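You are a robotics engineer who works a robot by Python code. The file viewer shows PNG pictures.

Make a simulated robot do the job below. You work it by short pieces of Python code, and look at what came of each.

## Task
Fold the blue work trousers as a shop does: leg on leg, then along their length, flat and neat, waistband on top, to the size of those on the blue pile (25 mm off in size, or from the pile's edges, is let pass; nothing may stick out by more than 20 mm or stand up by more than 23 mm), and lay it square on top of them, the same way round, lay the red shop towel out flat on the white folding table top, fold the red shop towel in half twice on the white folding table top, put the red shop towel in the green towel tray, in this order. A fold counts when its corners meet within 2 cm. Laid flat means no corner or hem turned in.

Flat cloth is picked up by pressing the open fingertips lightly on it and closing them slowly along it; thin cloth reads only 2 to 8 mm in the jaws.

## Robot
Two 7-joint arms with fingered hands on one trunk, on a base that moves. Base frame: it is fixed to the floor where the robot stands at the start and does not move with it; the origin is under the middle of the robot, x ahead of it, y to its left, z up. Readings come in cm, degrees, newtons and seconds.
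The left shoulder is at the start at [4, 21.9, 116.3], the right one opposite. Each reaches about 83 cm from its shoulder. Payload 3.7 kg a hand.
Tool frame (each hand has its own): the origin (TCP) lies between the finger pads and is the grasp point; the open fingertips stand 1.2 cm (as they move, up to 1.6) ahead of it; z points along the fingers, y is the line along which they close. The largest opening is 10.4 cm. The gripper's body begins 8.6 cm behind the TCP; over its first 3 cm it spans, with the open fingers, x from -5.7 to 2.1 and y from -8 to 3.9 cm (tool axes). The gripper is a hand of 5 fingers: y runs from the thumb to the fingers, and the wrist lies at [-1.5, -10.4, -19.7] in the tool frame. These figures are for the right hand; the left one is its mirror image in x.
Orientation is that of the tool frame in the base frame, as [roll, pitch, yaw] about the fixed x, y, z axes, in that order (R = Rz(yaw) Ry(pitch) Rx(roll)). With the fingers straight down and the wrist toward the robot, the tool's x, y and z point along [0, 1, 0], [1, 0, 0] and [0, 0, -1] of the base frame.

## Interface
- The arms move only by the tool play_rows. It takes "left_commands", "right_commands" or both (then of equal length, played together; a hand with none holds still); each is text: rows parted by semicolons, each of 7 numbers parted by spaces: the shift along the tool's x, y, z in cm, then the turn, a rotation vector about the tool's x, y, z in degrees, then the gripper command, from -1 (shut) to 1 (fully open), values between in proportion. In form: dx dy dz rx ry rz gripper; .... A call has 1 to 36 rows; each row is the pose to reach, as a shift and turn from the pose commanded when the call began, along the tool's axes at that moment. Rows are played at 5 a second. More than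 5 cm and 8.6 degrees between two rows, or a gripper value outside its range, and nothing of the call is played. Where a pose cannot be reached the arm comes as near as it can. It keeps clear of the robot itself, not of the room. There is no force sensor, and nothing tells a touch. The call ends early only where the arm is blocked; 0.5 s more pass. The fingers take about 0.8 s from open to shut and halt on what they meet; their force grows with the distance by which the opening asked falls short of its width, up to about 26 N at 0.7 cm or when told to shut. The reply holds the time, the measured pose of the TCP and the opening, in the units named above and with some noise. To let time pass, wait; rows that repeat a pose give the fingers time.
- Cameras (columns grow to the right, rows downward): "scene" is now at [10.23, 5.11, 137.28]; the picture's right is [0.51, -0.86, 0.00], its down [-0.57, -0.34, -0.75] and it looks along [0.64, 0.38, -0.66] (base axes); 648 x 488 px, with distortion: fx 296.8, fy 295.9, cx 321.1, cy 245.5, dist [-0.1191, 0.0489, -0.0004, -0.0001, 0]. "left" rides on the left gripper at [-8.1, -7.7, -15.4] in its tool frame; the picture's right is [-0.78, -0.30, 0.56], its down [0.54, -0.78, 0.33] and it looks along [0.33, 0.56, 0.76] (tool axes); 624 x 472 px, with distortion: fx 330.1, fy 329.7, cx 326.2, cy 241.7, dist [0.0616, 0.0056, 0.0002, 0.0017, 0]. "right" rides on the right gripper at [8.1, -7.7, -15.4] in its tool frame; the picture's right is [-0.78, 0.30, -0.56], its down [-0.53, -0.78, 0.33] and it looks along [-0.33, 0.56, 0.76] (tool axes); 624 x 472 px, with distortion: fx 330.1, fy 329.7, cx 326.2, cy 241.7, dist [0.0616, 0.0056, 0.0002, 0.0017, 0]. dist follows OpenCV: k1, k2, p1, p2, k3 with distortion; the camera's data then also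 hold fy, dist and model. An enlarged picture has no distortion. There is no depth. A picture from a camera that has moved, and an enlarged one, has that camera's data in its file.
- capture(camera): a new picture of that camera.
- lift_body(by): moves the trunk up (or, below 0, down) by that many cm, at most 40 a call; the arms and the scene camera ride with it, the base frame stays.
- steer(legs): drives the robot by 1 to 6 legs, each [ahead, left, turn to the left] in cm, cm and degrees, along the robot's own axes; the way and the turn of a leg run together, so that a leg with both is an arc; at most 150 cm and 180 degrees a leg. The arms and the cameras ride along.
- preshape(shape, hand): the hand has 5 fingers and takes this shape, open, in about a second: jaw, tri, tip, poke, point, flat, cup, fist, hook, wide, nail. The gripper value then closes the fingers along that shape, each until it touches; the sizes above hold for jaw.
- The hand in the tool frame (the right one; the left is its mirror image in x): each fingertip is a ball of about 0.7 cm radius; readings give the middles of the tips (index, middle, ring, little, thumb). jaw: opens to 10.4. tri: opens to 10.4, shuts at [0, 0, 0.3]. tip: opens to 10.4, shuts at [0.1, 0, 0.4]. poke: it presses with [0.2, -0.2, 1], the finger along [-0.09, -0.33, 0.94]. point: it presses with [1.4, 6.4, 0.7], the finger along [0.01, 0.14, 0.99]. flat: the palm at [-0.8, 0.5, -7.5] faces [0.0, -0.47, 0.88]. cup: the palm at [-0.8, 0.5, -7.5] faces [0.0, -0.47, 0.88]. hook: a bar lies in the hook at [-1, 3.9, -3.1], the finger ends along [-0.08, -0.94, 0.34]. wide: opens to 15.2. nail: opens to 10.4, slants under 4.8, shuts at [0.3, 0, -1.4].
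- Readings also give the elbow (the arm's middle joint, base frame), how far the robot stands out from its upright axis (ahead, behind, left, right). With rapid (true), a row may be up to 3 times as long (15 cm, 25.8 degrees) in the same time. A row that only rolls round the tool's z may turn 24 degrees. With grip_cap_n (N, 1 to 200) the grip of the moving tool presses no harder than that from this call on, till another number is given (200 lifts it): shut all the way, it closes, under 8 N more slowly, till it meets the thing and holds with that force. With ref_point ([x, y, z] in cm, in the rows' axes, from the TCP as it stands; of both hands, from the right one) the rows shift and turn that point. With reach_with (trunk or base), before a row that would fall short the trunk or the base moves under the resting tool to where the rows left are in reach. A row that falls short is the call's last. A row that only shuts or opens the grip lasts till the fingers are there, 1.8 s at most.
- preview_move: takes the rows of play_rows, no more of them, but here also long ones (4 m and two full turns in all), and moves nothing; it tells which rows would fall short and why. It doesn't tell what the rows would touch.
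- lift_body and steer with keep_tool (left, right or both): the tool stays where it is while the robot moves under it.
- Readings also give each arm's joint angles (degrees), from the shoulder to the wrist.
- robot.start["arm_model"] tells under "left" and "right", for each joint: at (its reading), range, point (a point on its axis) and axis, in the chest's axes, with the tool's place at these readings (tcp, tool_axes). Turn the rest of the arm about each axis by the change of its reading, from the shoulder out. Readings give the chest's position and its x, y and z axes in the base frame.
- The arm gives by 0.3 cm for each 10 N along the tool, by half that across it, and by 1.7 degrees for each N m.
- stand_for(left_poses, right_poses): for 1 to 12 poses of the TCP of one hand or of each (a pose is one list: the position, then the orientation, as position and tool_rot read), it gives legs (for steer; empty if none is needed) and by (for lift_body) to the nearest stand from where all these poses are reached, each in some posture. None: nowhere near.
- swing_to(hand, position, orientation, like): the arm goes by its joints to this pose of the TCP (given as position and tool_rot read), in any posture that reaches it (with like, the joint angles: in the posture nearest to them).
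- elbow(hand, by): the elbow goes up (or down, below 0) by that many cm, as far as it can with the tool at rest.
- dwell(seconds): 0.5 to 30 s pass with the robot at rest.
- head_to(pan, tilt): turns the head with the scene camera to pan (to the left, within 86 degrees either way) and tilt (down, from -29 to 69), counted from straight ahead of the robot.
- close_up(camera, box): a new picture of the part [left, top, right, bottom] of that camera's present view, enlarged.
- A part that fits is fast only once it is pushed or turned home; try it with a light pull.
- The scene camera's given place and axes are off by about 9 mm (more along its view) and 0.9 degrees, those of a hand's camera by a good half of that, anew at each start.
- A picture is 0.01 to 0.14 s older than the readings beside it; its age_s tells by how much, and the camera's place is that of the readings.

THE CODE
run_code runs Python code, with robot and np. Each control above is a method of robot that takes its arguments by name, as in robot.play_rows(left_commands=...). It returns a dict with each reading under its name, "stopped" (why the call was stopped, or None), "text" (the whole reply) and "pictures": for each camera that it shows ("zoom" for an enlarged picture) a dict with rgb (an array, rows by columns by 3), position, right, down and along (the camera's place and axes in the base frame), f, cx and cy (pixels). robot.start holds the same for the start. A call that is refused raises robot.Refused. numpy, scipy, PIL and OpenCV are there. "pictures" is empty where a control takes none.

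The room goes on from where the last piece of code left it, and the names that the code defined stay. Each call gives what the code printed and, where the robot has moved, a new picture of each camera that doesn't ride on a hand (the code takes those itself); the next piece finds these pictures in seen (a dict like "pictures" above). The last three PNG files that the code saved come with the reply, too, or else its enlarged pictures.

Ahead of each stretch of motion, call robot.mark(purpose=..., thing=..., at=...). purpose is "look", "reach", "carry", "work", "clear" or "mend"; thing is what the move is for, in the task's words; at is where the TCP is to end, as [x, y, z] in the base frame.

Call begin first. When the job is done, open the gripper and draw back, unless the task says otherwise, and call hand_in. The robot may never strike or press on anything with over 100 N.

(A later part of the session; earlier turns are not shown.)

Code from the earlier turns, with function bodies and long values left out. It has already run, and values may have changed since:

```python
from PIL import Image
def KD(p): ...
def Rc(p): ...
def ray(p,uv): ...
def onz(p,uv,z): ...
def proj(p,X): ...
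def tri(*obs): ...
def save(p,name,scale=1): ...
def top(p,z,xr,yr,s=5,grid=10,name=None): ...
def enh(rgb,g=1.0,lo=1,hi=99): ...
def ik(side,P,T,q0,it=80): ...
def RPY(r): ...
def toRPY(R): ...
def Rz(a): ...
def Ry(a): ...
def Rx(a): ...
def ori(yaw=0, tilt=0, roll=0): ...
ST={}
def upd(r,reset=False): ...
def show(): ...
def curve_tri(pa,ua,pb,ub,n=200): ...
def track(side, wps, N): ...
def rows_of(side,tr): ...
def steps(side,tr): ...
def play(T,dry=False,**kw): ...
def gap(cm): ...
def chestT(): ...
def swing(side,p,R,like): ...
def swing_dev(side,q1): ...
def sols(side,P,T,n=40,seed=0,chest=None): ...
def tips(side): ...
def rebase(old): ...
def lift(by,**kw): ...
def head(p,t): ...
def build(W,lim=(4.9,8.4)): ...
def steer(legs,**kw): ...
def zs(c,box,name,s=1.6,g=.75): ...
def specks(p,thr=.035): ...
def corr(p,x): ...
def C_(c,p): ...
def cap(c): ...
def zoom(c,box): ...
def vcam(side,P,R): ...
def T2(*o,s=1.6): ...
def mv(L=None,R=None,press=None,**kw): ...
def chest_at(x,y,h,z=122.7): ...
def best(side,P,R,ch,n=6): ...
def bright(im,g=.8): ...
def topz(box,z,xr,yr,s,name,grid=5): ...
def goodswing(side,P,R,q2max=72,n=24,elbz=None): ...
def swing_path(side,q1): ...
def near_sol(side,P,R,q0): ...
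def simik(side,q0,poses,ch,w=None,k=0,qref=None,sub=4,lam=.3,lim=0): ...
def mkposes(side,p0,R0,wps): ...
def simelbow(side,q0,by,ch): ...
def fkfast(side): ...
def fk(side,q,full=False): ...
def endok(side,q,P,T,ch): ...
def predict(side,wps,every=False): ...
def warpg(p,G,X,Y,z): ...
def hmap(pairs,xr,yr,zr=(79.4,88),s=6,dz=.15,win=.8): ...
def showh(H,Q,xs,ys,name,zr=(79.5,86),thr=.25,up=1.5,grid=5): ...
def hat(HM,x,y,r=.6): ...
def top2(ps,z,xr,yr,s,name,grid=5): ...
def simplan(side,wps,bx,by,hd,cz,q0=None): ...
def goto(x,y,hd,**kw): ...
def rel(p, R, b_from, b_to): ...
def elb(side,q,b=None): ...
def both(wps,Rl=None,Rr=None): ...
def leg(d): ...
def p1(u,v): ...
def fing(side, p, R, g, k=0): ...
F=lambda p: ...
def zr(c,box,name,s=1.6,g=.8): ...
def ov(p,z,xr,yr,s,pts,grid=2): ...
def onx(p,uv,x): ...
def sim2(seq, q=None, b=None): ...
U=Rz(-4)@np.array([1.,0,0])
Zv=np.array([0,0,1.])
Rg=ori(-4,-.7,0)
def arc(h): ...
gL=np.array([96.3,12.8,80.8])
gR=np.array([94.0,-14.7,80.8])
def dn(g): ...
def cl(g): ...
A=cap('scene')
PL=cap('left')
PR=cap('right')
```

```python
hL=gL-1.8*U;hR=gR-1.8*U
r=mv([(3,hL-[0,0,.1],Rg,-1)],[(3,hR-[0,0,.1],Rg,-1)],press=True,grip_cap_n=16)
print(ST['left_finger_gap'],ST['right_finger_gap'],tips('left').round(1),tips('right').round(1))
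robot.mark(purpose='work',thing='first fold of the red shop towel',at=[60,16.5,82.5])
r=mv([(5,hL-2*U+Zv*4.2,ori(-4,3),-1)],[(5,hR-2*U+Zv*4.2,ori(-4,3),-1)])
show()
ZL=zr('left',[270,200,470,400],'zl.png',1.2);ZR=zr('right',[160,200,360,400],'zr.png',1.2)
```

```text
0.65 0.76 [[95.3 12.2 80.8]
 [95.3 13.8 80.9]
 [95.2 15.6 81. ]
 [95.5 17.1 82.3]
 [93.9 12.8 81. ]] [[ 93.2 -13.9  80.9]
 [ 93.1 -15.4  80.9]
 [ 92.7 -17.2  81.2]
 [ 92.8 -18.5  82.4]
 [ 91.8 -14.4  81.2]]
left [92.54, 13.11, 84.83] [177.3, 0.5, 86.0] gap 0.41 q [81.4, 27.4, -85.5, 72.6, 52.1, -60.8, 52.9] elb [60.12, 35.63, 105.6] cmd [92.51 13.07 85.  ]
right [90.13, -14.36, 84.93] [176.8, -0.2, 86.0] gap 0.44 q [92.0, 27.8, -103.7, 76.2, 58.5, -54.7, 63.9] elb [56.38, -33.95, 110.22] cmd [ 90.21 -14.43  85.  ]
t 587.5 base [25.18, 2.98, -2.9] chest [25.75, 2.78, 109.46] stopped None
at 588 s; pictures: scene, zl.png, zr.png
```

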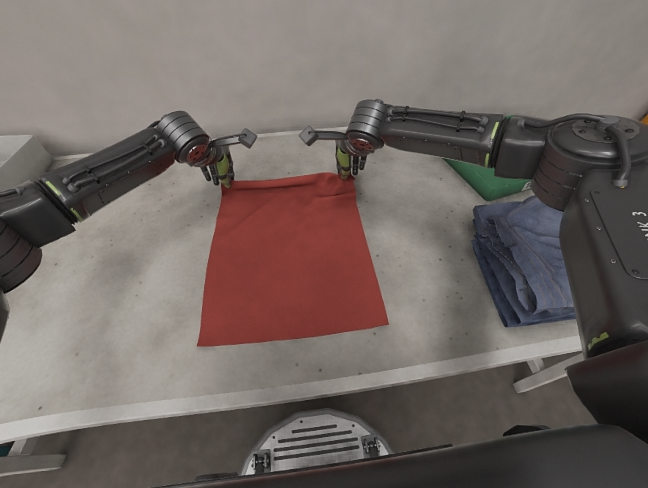

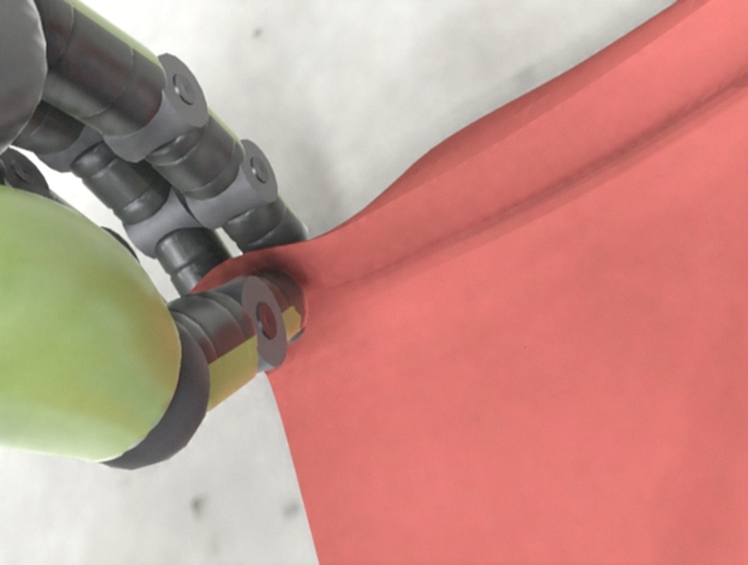

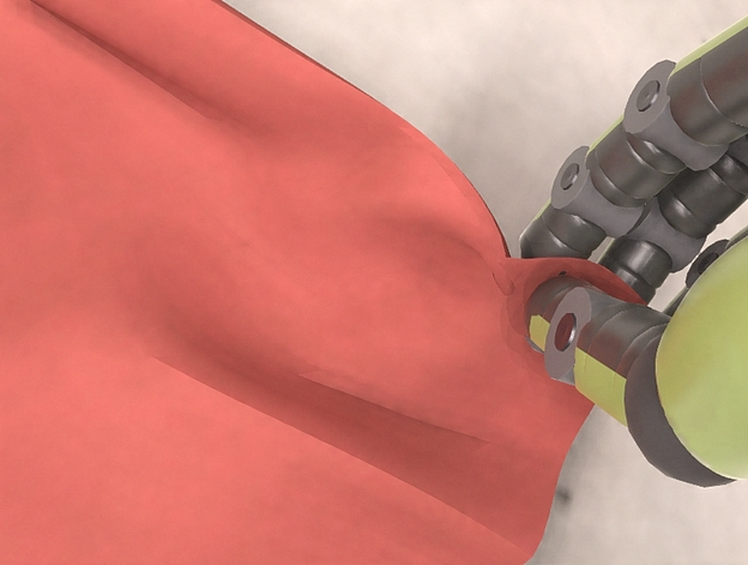

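```python
aL=np.array([86.3,14.3,90.8]);aR=np.array([84.2,-14.2,90.8])
r=mv([(8,aL,ori(-4,14),-1)],[(8,aR,ori(-4,14),-1)])
show()
A=cap('scene');PL=cap('left');PR=cap('right')
Image.fromarray(np.hstack([PL['rgb'],PR['rgb']])).save('h.png')
ZA=zr('scene',[170,130,430,370],'za.png')
```

```text
left [86.33, 14.08, 90.73] [165.9, -0.1, 85.9] gap 0.41 q [83.4, 40.4, -85.9, 102.0, 37.9, -68.0, 69.8] elb [57.15, 42.25, 107.23] cmd [86.3 14.3 90.8]
right [84.16, -14.08, 90.79] [166.0, 0.3, 86.0] gap 0.44 q [97.5, 38.1, -104.4, 103.0, 41.8, -63.7, 82.2] elb [53.1, -38.44, 112.72] cmd [ 84.2 -14.2  90.8]
t 589.7 base [25.19, 2.98, -2.9] chest [25.5, 3.0, 110.01] stopped None
at 590 s; pictures: scene, h.png, za.png
```

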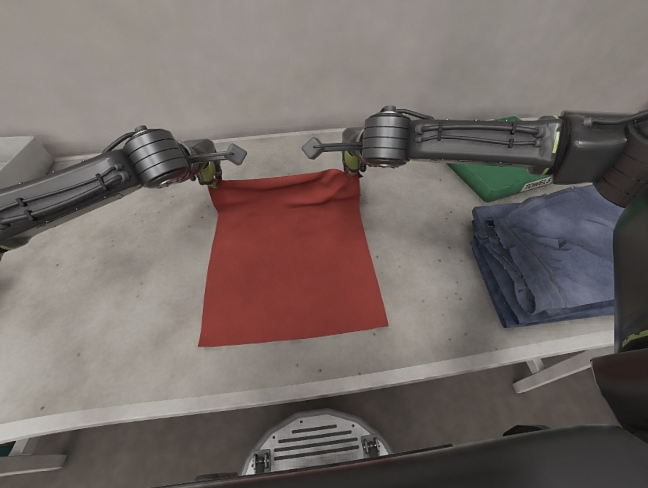

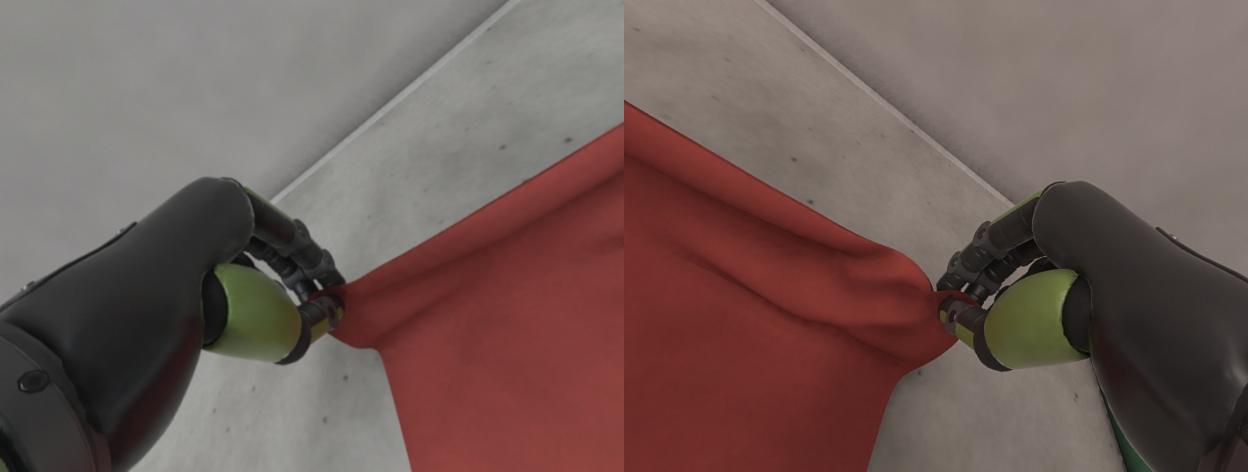

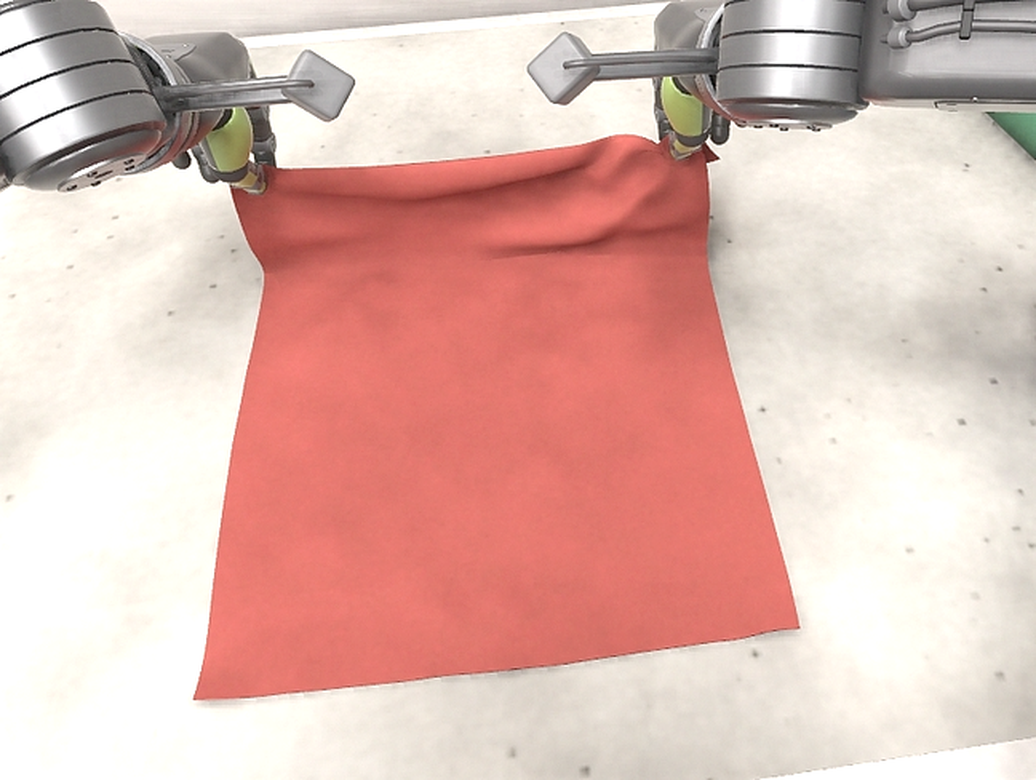

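```python
r=steer([[-17,0,0]])
show()
A=cap('scene');PL=cap('left');PR=cap('right')
Image.fromarray(np.hstack([PL['rgb'],PR['rgb']])).save('h.png')
ZA=zr('scene',[170,110,430,330],'za.png')
im=top(A,80.1,(42,108),(-30,34),12,5,'t.png')
```

```text
left [68.6, 15.07, 91.01] [165.4, -0.1, 86.0] gap 0.37 q [83.3, 40.3, -85.9, 101.7, 37.7, -67.8, 69.8] elb [39.44, 42.95, 107.21] cmd [68.57 15.29 91.08]
right [66.43, -13.18, 91.0] [165.8, 0.3, 86.0] gap 0.44 q [97.4, 38.0, -104.5, 102.5, 41.9, -63.5, 82.1] elb [35.87, -37.42, 112.9] cmd [ 66.47 -13.3   91.01]
t 591.1 base [7.7, 3.82, -3.2] chest [7.66, 3.95, 109.86] stopped None
at 592 s; pictures: scene, h.png, za.png, t.png
```

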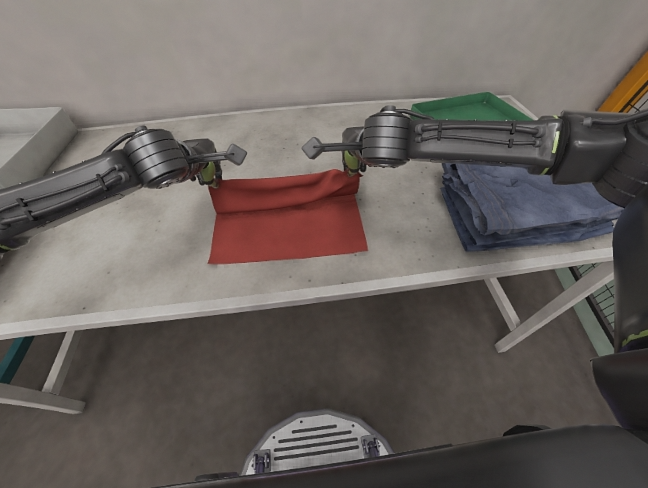

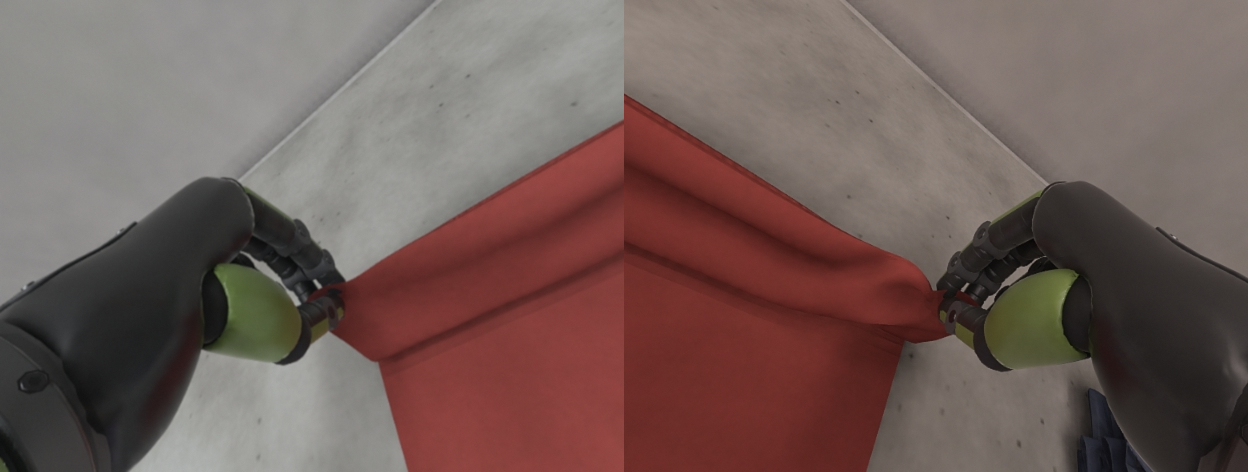

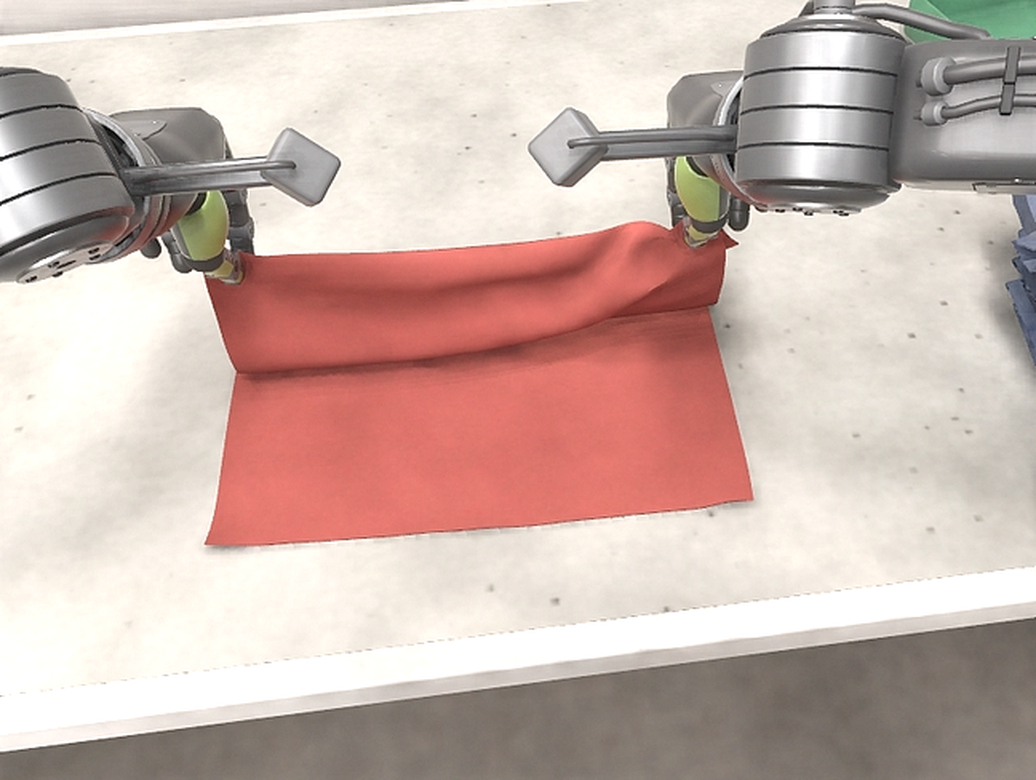

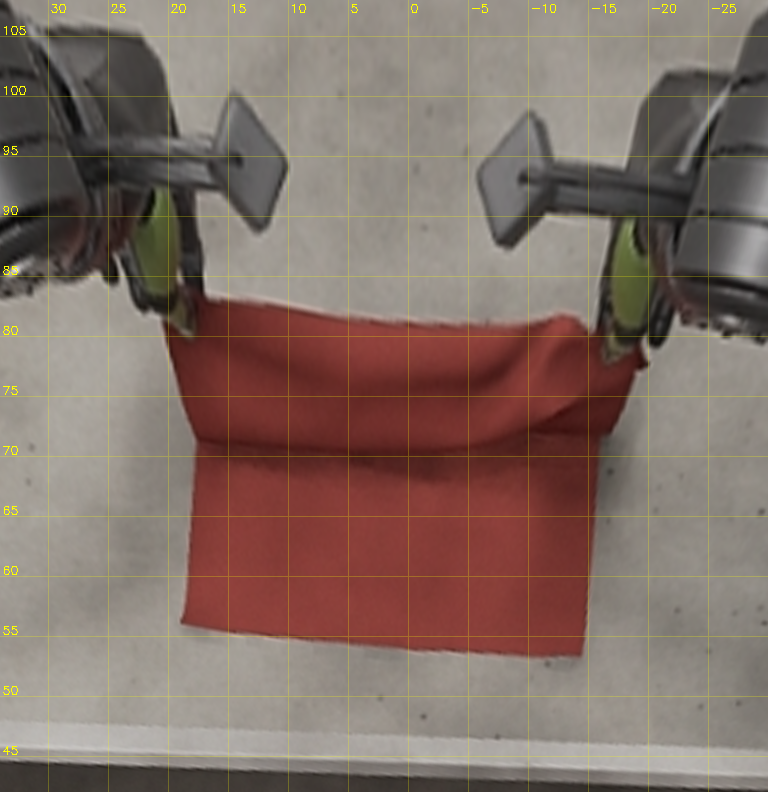

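```python
NLc=np.array([56.0,18.8,80.1]);NRc=np.array([53.4,-14.5,80.1])
eL=np.array([60.2,16.3,83.4]);eR=np.array([58.8,-12.8,83.4])
r=mv([(5,[64.2,15.9,87.3],ori(-4,25),-1),(11,eL,ori(-4,36),-1)],[(5,[62.6,-13.1,87.3],ori(-4,25),-1),(11,eR,ori(-4,36),-1)])
show()
A=cap('scene');PL=cap('left');PR=cap('right')
Image.fromarray(np.hstack([PL['rgb'],PR['rgb']])).save('h.png')
ZA=zr('scene',[170,130,430,330],'za.png')
im=top(A,80.5,(42,90),(-26,30),14,5,'t.png')
```

```text
left [60.42, 16.27, 83.0] [144.6, 0.3, 86.0] gap 0.37 q [61.6, 49.2, -93.5, 123.0, -14.2, -73.9, 96.1] elb [33.91, 46.92, 99.65] cmd [60.2 16.3 83.4]
right [59.26, -12.77, 83.05] [144.3, -0.1, 86.1] gap 0.4 q [78.1, 42.5, -112.7, 121.6, -10.0, -80.7, 108.9] elb [33.97, -39.38, 104.24] cmd [ 58.8 -12.8  83.4]
t 594.9 base [7.7, 3.82, -3.2] chest [8.34, 3.96, 109.95] stopped None
at 595 s; pictures: scene, h.png, za.png, t.png
```

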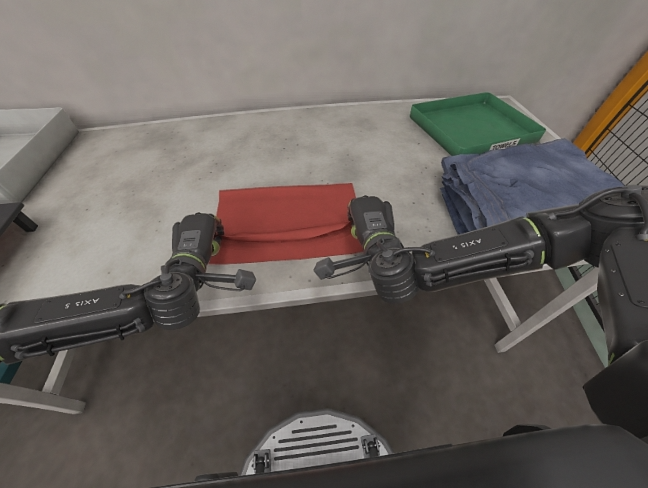

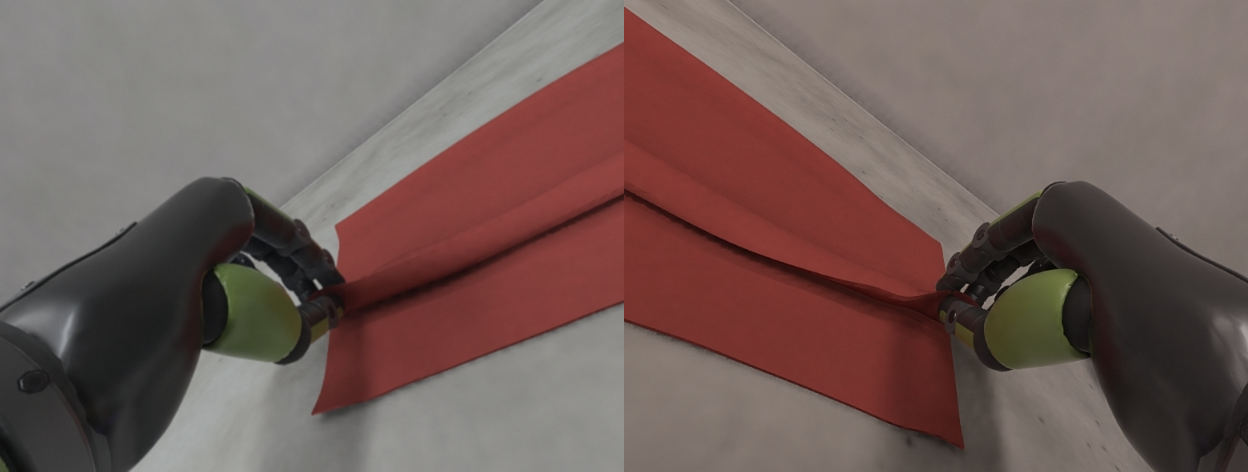

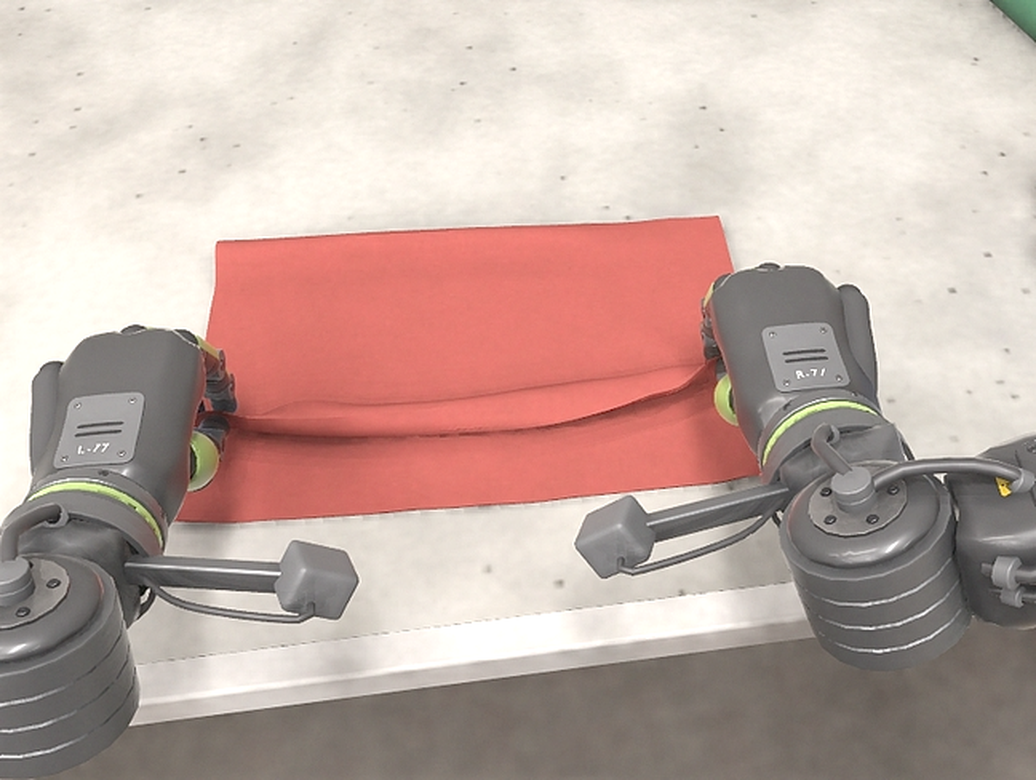

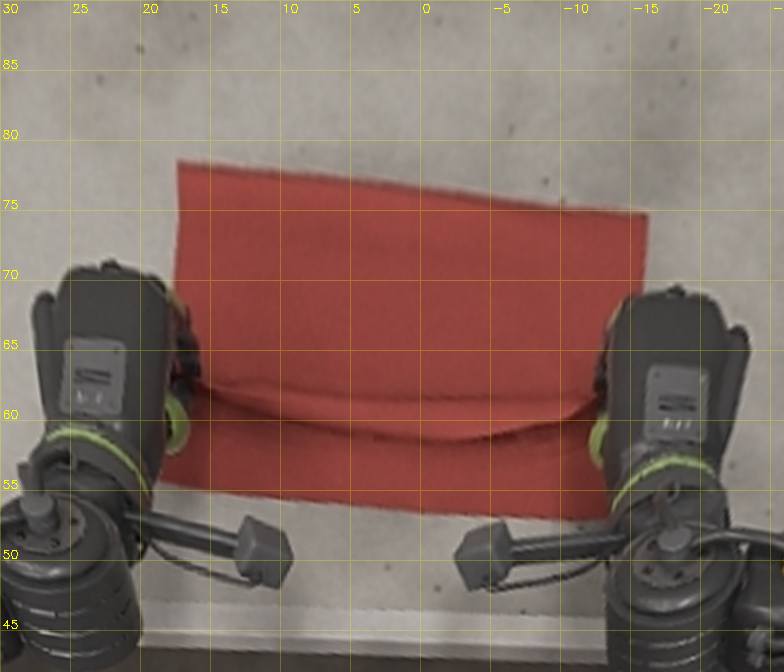

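```python
ZL=zr('left',[290,170,560,440],'zl.png',1.6,g=1.1);ZR=zr('right',[90,200,360,470],'zr.png',1.6,g=1.1)
ZA=zr('scene',[205,200,375,280],'za.png',1.6,g=1.2)
```

```text
at 595 s; pictures: zl.png, zr.png, za.png
```

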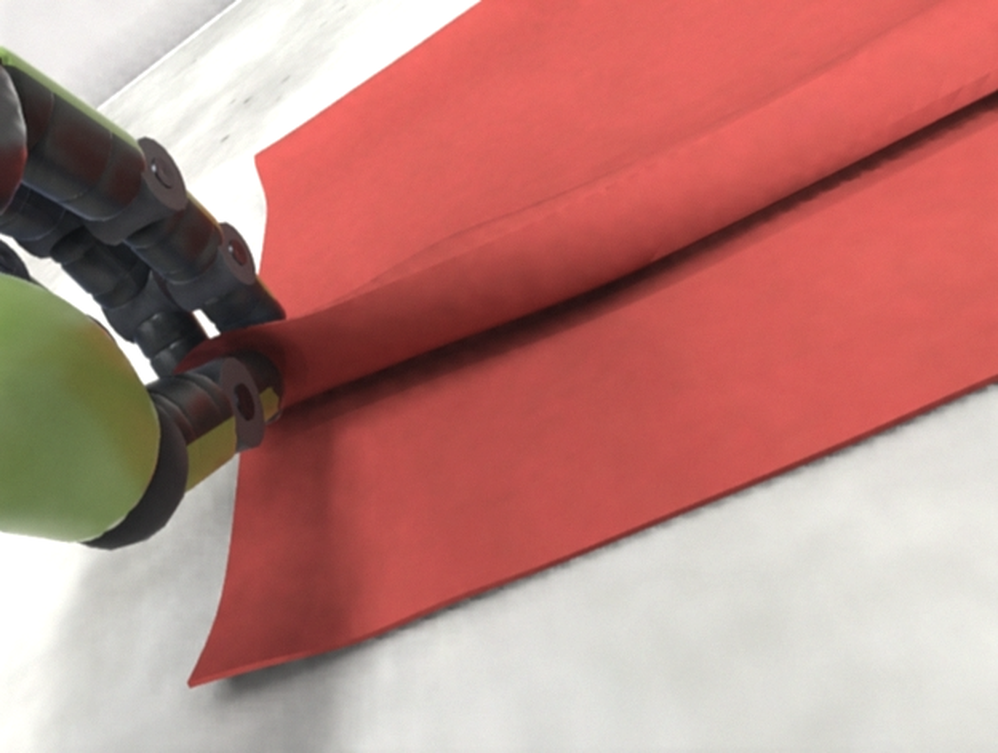

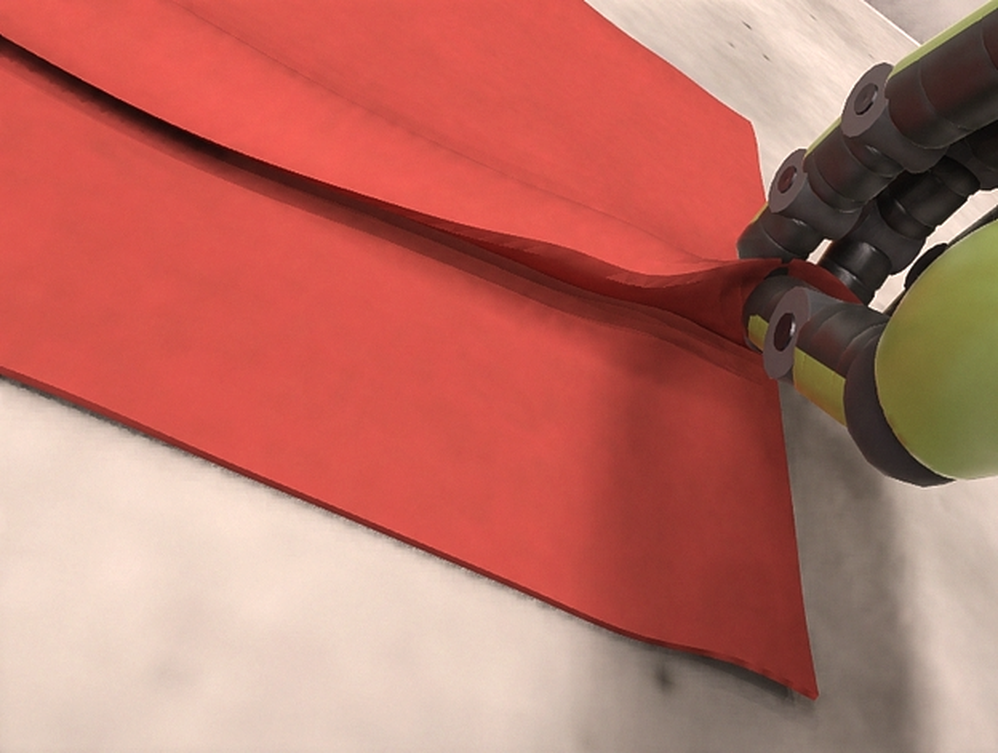

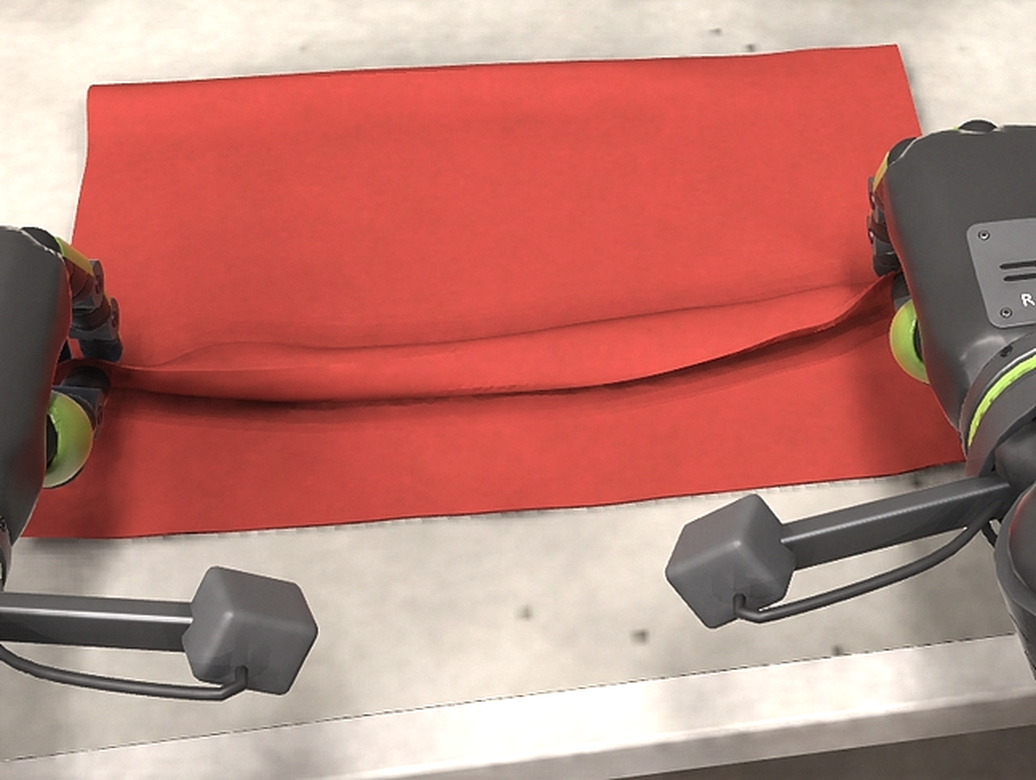

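```python
print('foldL',T2((ZA,90,87),(ZL,257,155)))
print('foldR',T2((ZA,897,45),(ZR,751,122)))
f=lambda Z,u,v,z: onz(Z,(u/1.6,v/1.6),z).round(1)
print('NL',f(ZL,189,684,80.2),f(ZL,189,684,80.8),'NR',f(ZR,818,695,80.2))
print('near edge L',f(ZL,400,625,80.1),f(ZL,990,385,80.1),'R',f(ZR,600,625,80.1),f(ZR,5,375,80.1))
print('side L',f(ZL,266,230,80.4),f(ZL,260,270,80.4),f(ZL,238,480,80.2),'side R',f(ZR,762,190,80.4),f(ZR,782,420,80.2))
print('hem front',[f(ZA,u,v,81.0) for u,v in((250,400),(450,393),(650,375))],'hem edge',[f(ZA,u,v,81.0) for u,v in((250,344),(450,340),(650,312),(800,290))])
print(tips('left').round(1),tips('right').round(1))
```

```text
foldL (array([77.5, 17. , 81.1]), [0.02, 0.02])
foldR (array([ 74.8, -16.4,  80.3]), [0.04, 0.04])
NL [56.1 19.1 80.2] [55.4 18.6 80.8] NR [ 53.1 -14.6  80.2]
near edge L [55.2 14.8 80.1] [54.3  6.2 80.1] R [ 53.1 -10.5  80.1] [53.6 -2.4 80.1]
side L [72.2 17.2 80.4] [69.6 17.4 80.4] [60.8 18.1 80.2] side R [ 69.5 -16.   80.4] [ 59.3 -15.   80.2]
hem front [array([59.7, 10.9, 81. ]), array([58.7,  3.9, 81. ]), array([58.2, -3.2, 81. ])] hem edge [array([62.3, 10.8, 81. ]), array([61.2,  3.7, 81. ]), array([61.2, -3.7, 81. ]), array([61.2, -9.3, 81. ])]
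[[61.3 15.5 83.1]
 [61.2 17.3 83.2]
 [60.9 19.  83.2]
 [60.4 20.5 84.2]
 [60.  16.2 82.6]] [[ 60.3 -12.1  83.2]
 [ 60.  -13.9  83.3]
 [ 59.4 -15.6  83.3]
 [ 58.8 -16.9  84.3]
 [ 59.1 -12.9  82.8]]
at 595 s; pictures: none, as the robot has not moved
```

```python
robot.mark(purpose='clear',thing='red shop towel',at=[56,17,88])
pL=np.array([60.2,16.3,83.3]);pR=np.array([58.9,-12.8,83.3])
def rel1(p): return [(2,p-1.0*U,ori(-4,30),gap(3.0)),(4,p-3.0*U+Zv*.3,ori(-4,22),gap(5.0)),(8,p-4.5*U+Zv*5,ori(-4,10),gap(5.0))]
q=sim2([('arm',rel1(pL),rel1(pR))])
r=mv(rel1(pL),rel1(pR),grip_cap_n=200)
show()
A=cap('scene');PL=cap('left');PR=cap('right')
Image.fromarray(np.hstack([PL['rgb'],PR['rgb']])).save('h.png')
ZA=zr('scene',[195,170,385,290],'za.png',g=1.2)
im=top(A,80.5,(42,90),(-26,30),14,5,'t.png')
```

```text
left 0.0 15 [ 78  52 -85 129  35 -81  80] q2max 52.0 elb [ 35.1  47.8 105.9]
right 0.0 16 [  93   45 -103  127   38  -79   92] q2max 45.0 elb [ 33.3 -40.9 110.7]
left [55.74, 16.61, 88.41] [169.5, -0.2, 85.9] gap 4.83 q [77.2, 50.9, -84.9, 129.7, 33.8, -81.8, 80.2] elb [35.38, 47.62, 105.71] cmd [55.71 16.61 88.3 ]
right [54.27, -12.56, 88.58] [169.8, 0.0, 86.0] gap 4.82 q [93.7, 46.2, -103.4, 128.5, 37.1, -78.3, 92.9] elb [33.1, -40.92, 111.43] cmd [ 54.41 -12.49  88.3 ]
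t 597.1 base [7.7, 3.82, -3.2] chest [8.29, 3.86, 110.27] stopped None
at 597 s; pictures: scene, h.png, za.png, t.png
```

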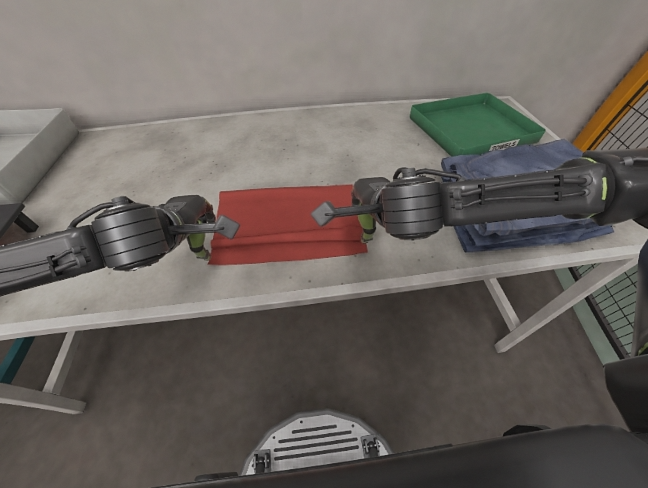

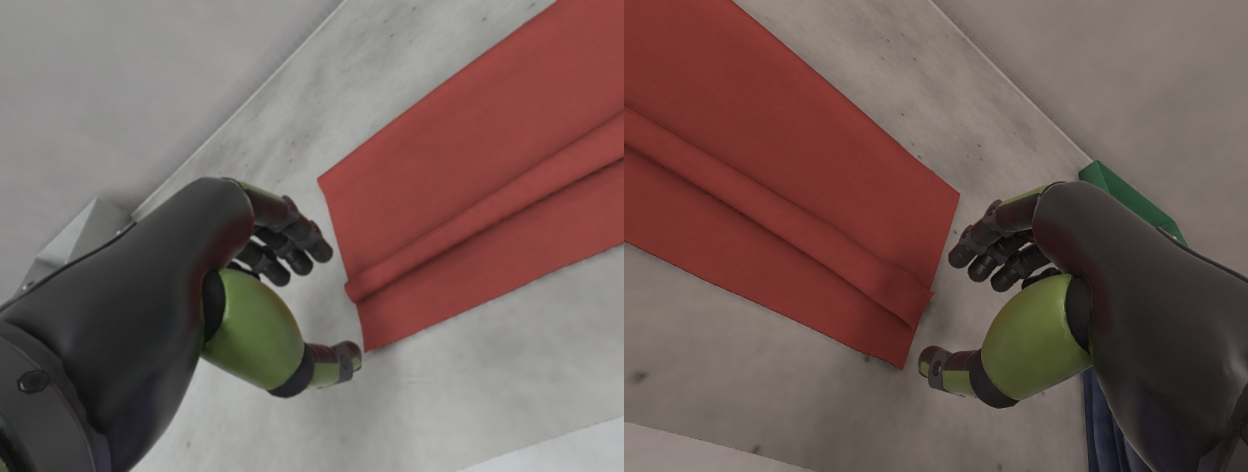

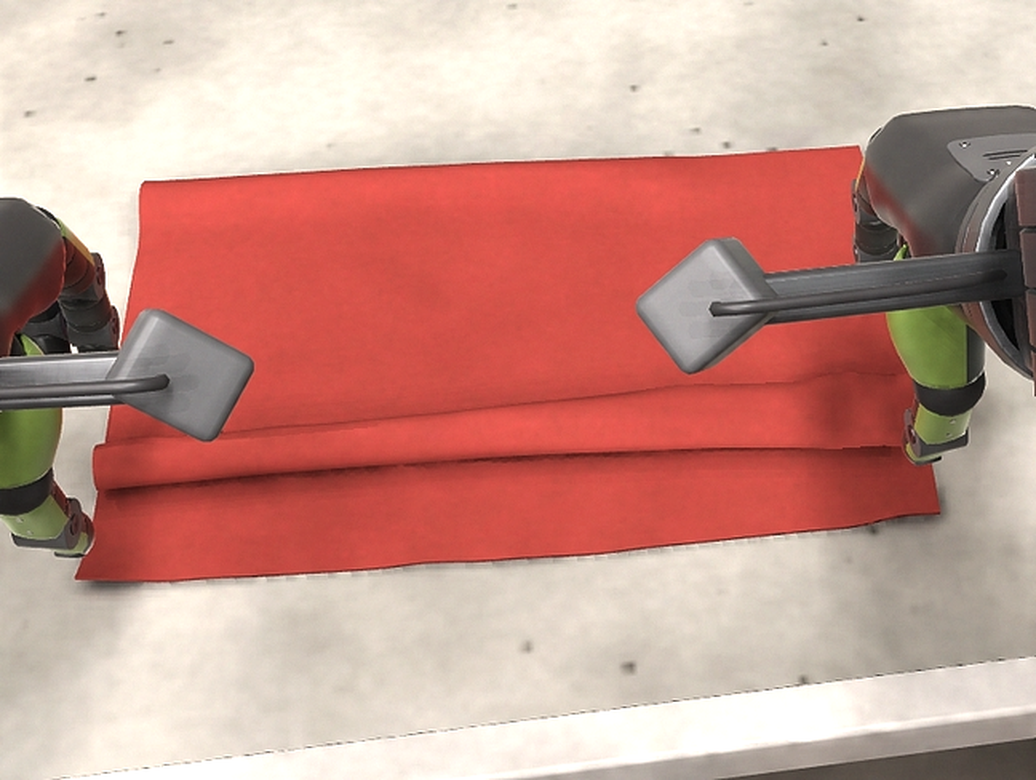

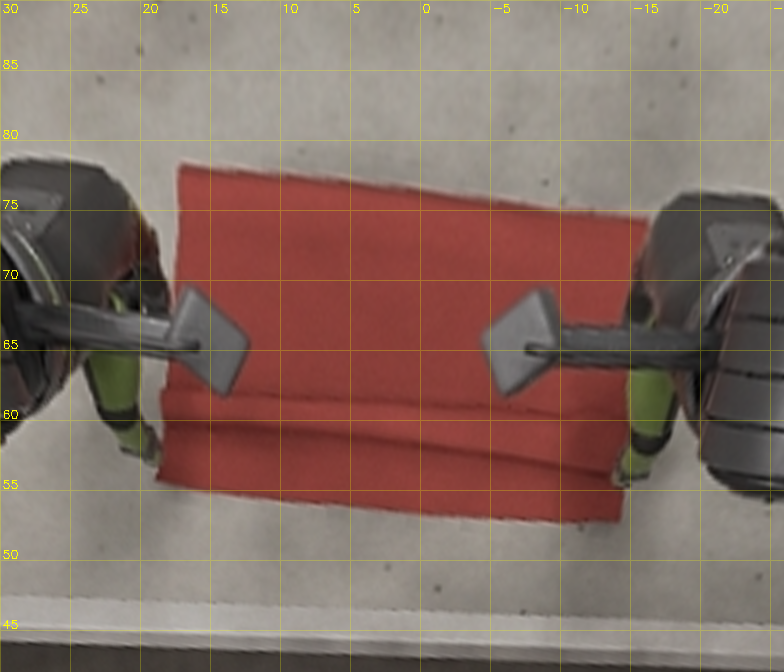

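```python
ZL=zr('left',[320,220,470,370],'zl.png',1.6,g=1.2);ZR=zr('right',[180,230,330,380],'zr.png',1.6,g=1.2)
im=np.hstack([ov(PL,81,(50,70),(2,22),24,[]),ov(PR,81,(50,70),(-18,2),24,[])]);Image.fromarray(im).save('o.png')
```

```text
at 597 s; pictures: zl.png, zr.png, o.png
```

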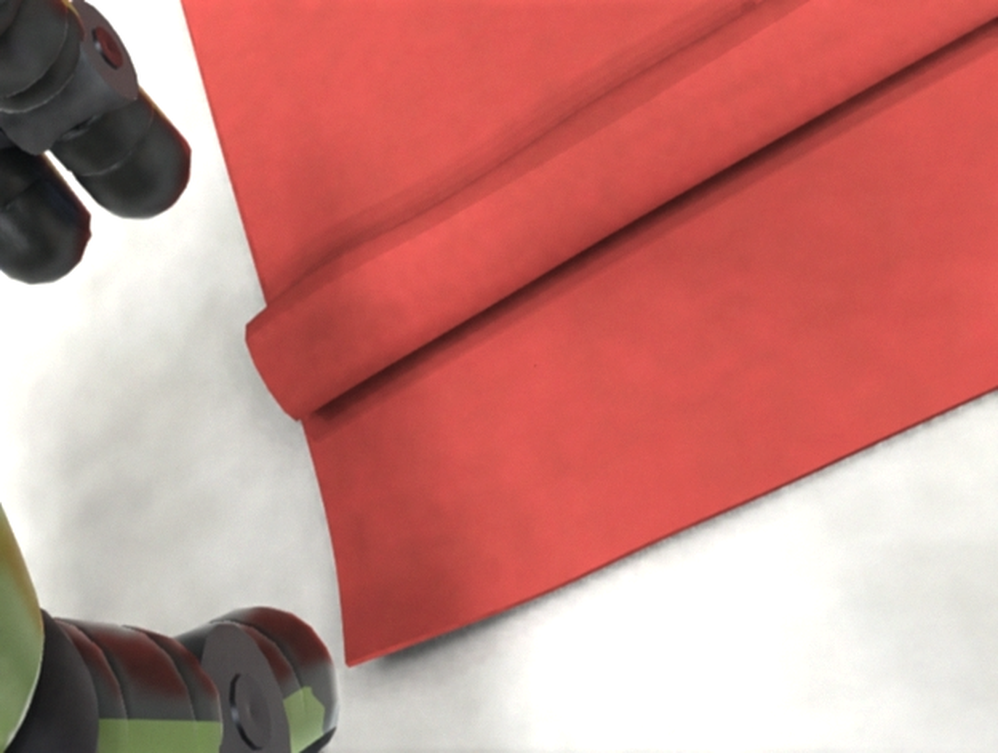

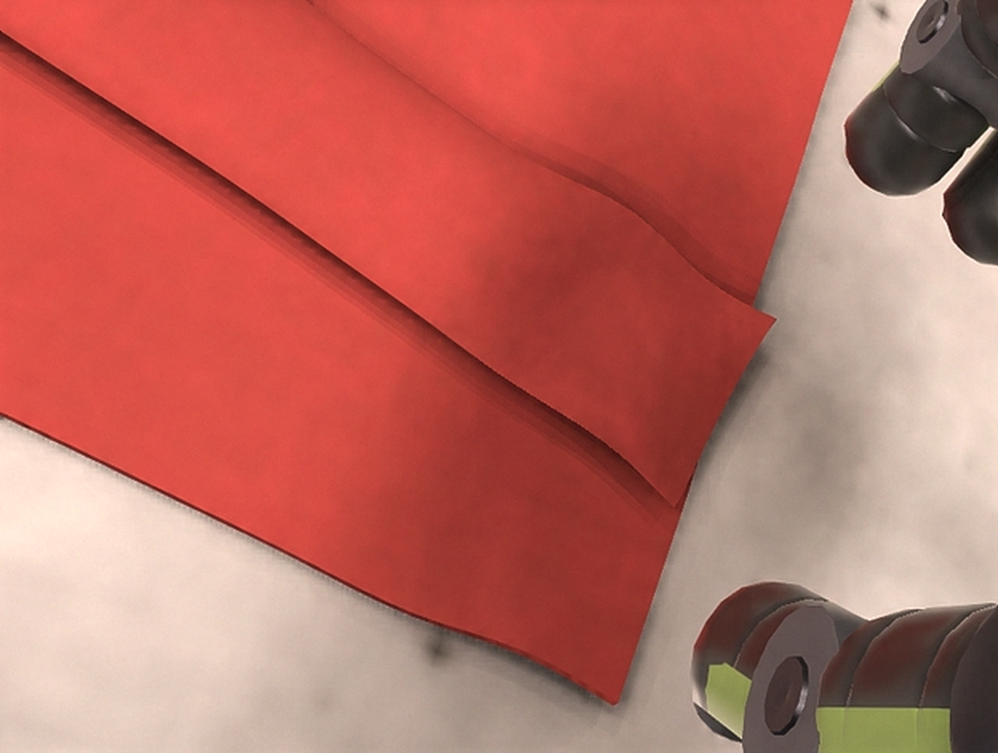

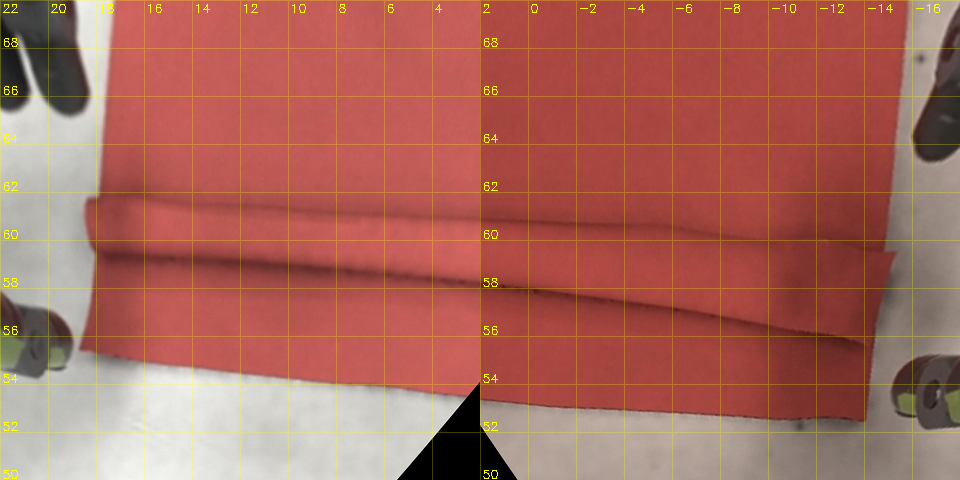

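```python
Rs=ori(-4,.3)
thL=np.array([62.3,14.0,81.4]);thR=np.array([60.8,-10.6,81.4])
g0=1.2
sL=thL+U*(g0/2+.78);sR=thR+U*(g0/2+.78)
robot.mark(purpose='mend',thing='turned-back hem of the red shop towel',at=list(sL))
def dn(s): return [(5,s+[-.5,0,4.0],Rs,gap(g0)),(8,s+[0,0,1.1],None,None),(10,s,None,None)]
q=sim2([('arm',dn(sL),dn(sR))])
r=mv(dn(sL),dn(sR),press=True)
show();print(tips('left').round(2),tips('right').round(2))
ZL=zr('left',[270,200,470,400],'zl.png',1.2,g=1.2);ZR=zr('right',[160,200,360,400],'zr.png',1.2,g=1.2)
```

```text
left 0.0 17 [ 74  38 -87 100  42 -70  69] q2max 50.0 elb [ 39.3  41.7 103.3]
right 0.0 18 [  88   33 -104  100   47  -65   81] q2max 45.0 elb [ 37.4 -35.7 108.8]
left [63.69, 14.1, 81.39] [179.8, -0.1, 85.9] gap 1.13 q [75.4, 38.0, -86.4, 101.2, 43.1, -71.1, 69.0] elb [39.63, 42.21, 103.13] cmd [63.68 13.9  81.4 ]
right [62.4, -10.76, 81.44] [179.7, 0.0, 86.0] gap 1.25 q [88.6, 34.3, -104.0, 100.6, 47.8, -65.4, 81.1] elb [37.24, -36.33, 108.57] cmd [ 62.18 -10.7   81.4 ]
t 599.7 base [7.7, 3.82, -3.2] chest [8.24, 3.82, 109.62] stopped None
[[64.91 13.42 80.95]
 [65.06 15.17 81.05]
 [65.3  16.85 81.26]
 [65.53 18.16 82.64]
 [62.28 14.22 81.02]] [[ 63.82 -10.21  81.01]
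 [ 63.66 -11.97  81.  ]
 [ 63.48 -13.66  81.41]
 [ 63.68 -15.08  82.62]
 [ 60.98 -10.62  81.17]]
at 600 s; pictures: scene, zl.png, zr.png
```

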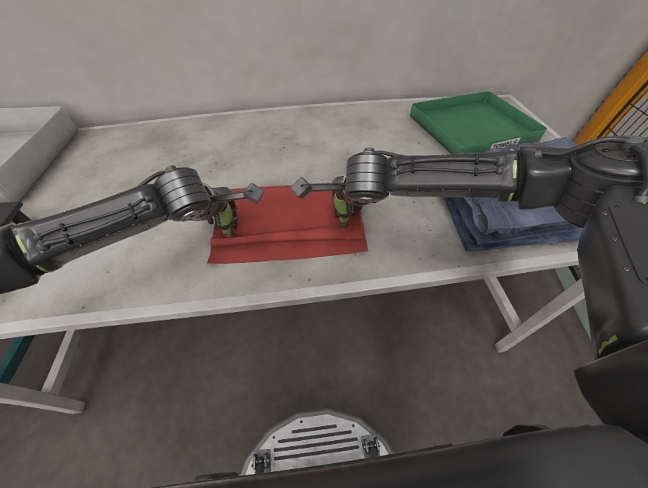

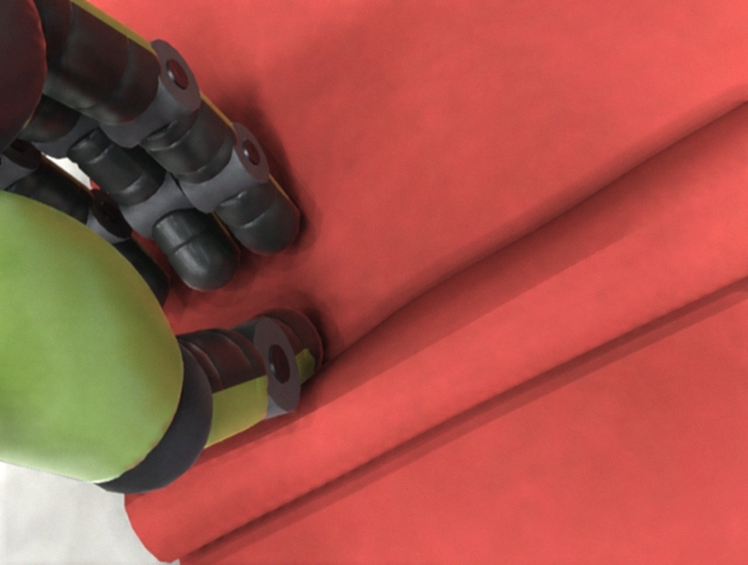

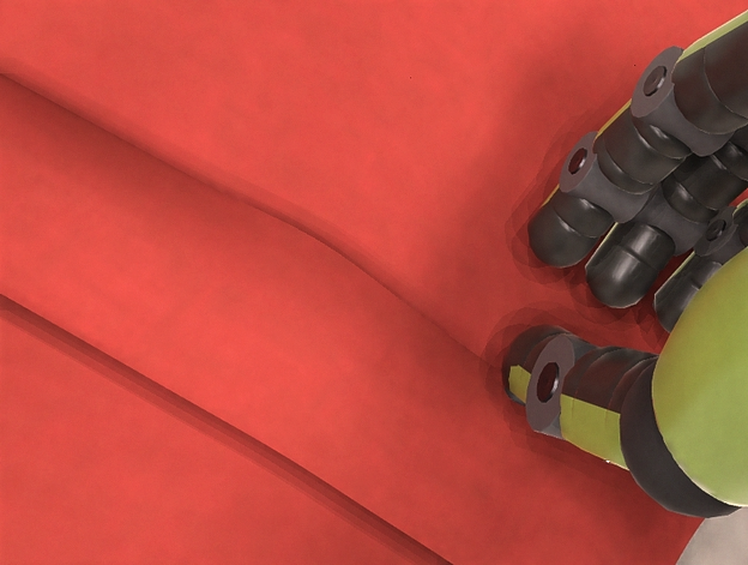

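```python
R0s=ori(-4,0)
def spread(s,ga,gb,n,lead=1.3):
    W=[]
    for k in range(1,n+2):
        fa=min(1,k/n);fg=np.clip((k-lead)/n,0,1) if k<=n else 1
        W.append((k,s-U*((ga-g0)/2+(gb-ga)/2*fa)-Zv*.28,R0s,gap(ga+(gb-ga)*fg)))
    return W
r=mv(spread(sL,g0,4.4,8),spread(sR,g0,5.2,8),press=True)
show();print(tips('left').round(2),tips('right').round(2))
ZL=zr('left',[270,200,520,450],'zl.png',1.2,g=1.2);ZR=zr('right',[110,200,360,450],'zr.png',1.2,g=1.2)
ZA=zr('scene',[195,170,385,290],'za.png',g=1.2)
```

```text
left [62.22, 13.97, 81.36] [-179.9, -0.1, 86.3] gap 4.72 q [74.5, 39.0, -86.4, 104.3, 42.0, -72.6, 71.1] elb [39.11, 42.37, 103.11] cmd [62.08 14.02 81.12]
right [60.29, -10.49, 81.24] [-179.8, 0.0, 86.0] gap 5.36 q [88.4, 35.5, -104.6, 104.6, 46.5, -66.8, 83.8] elb [36.7, -36.81, 108.82] cmd [ 60.18 -10.56  81.12]
t 602.0 base [7.7, 3.82, -3.2] chest [8.23, 3.83, 110.01] stopped None
[[65.22 13.24 80.93]
 [65.36 14.87 80.93]
 [65.22 16.61 81.27]
 [65.33 17.95 82.45]
 [59.24 14.04 81.04]] [[ 63.65 -10.14  80.87]
 [ 63.56 -11.72  81.04]
 [ 63.19 -13.59  81.07]
 [ 63.29 -14.9   82.48]
 [ 57.11 -10.2   80.9 ]]
at 603 s; pictures: scene, zl.png, zr.png, za.png
```

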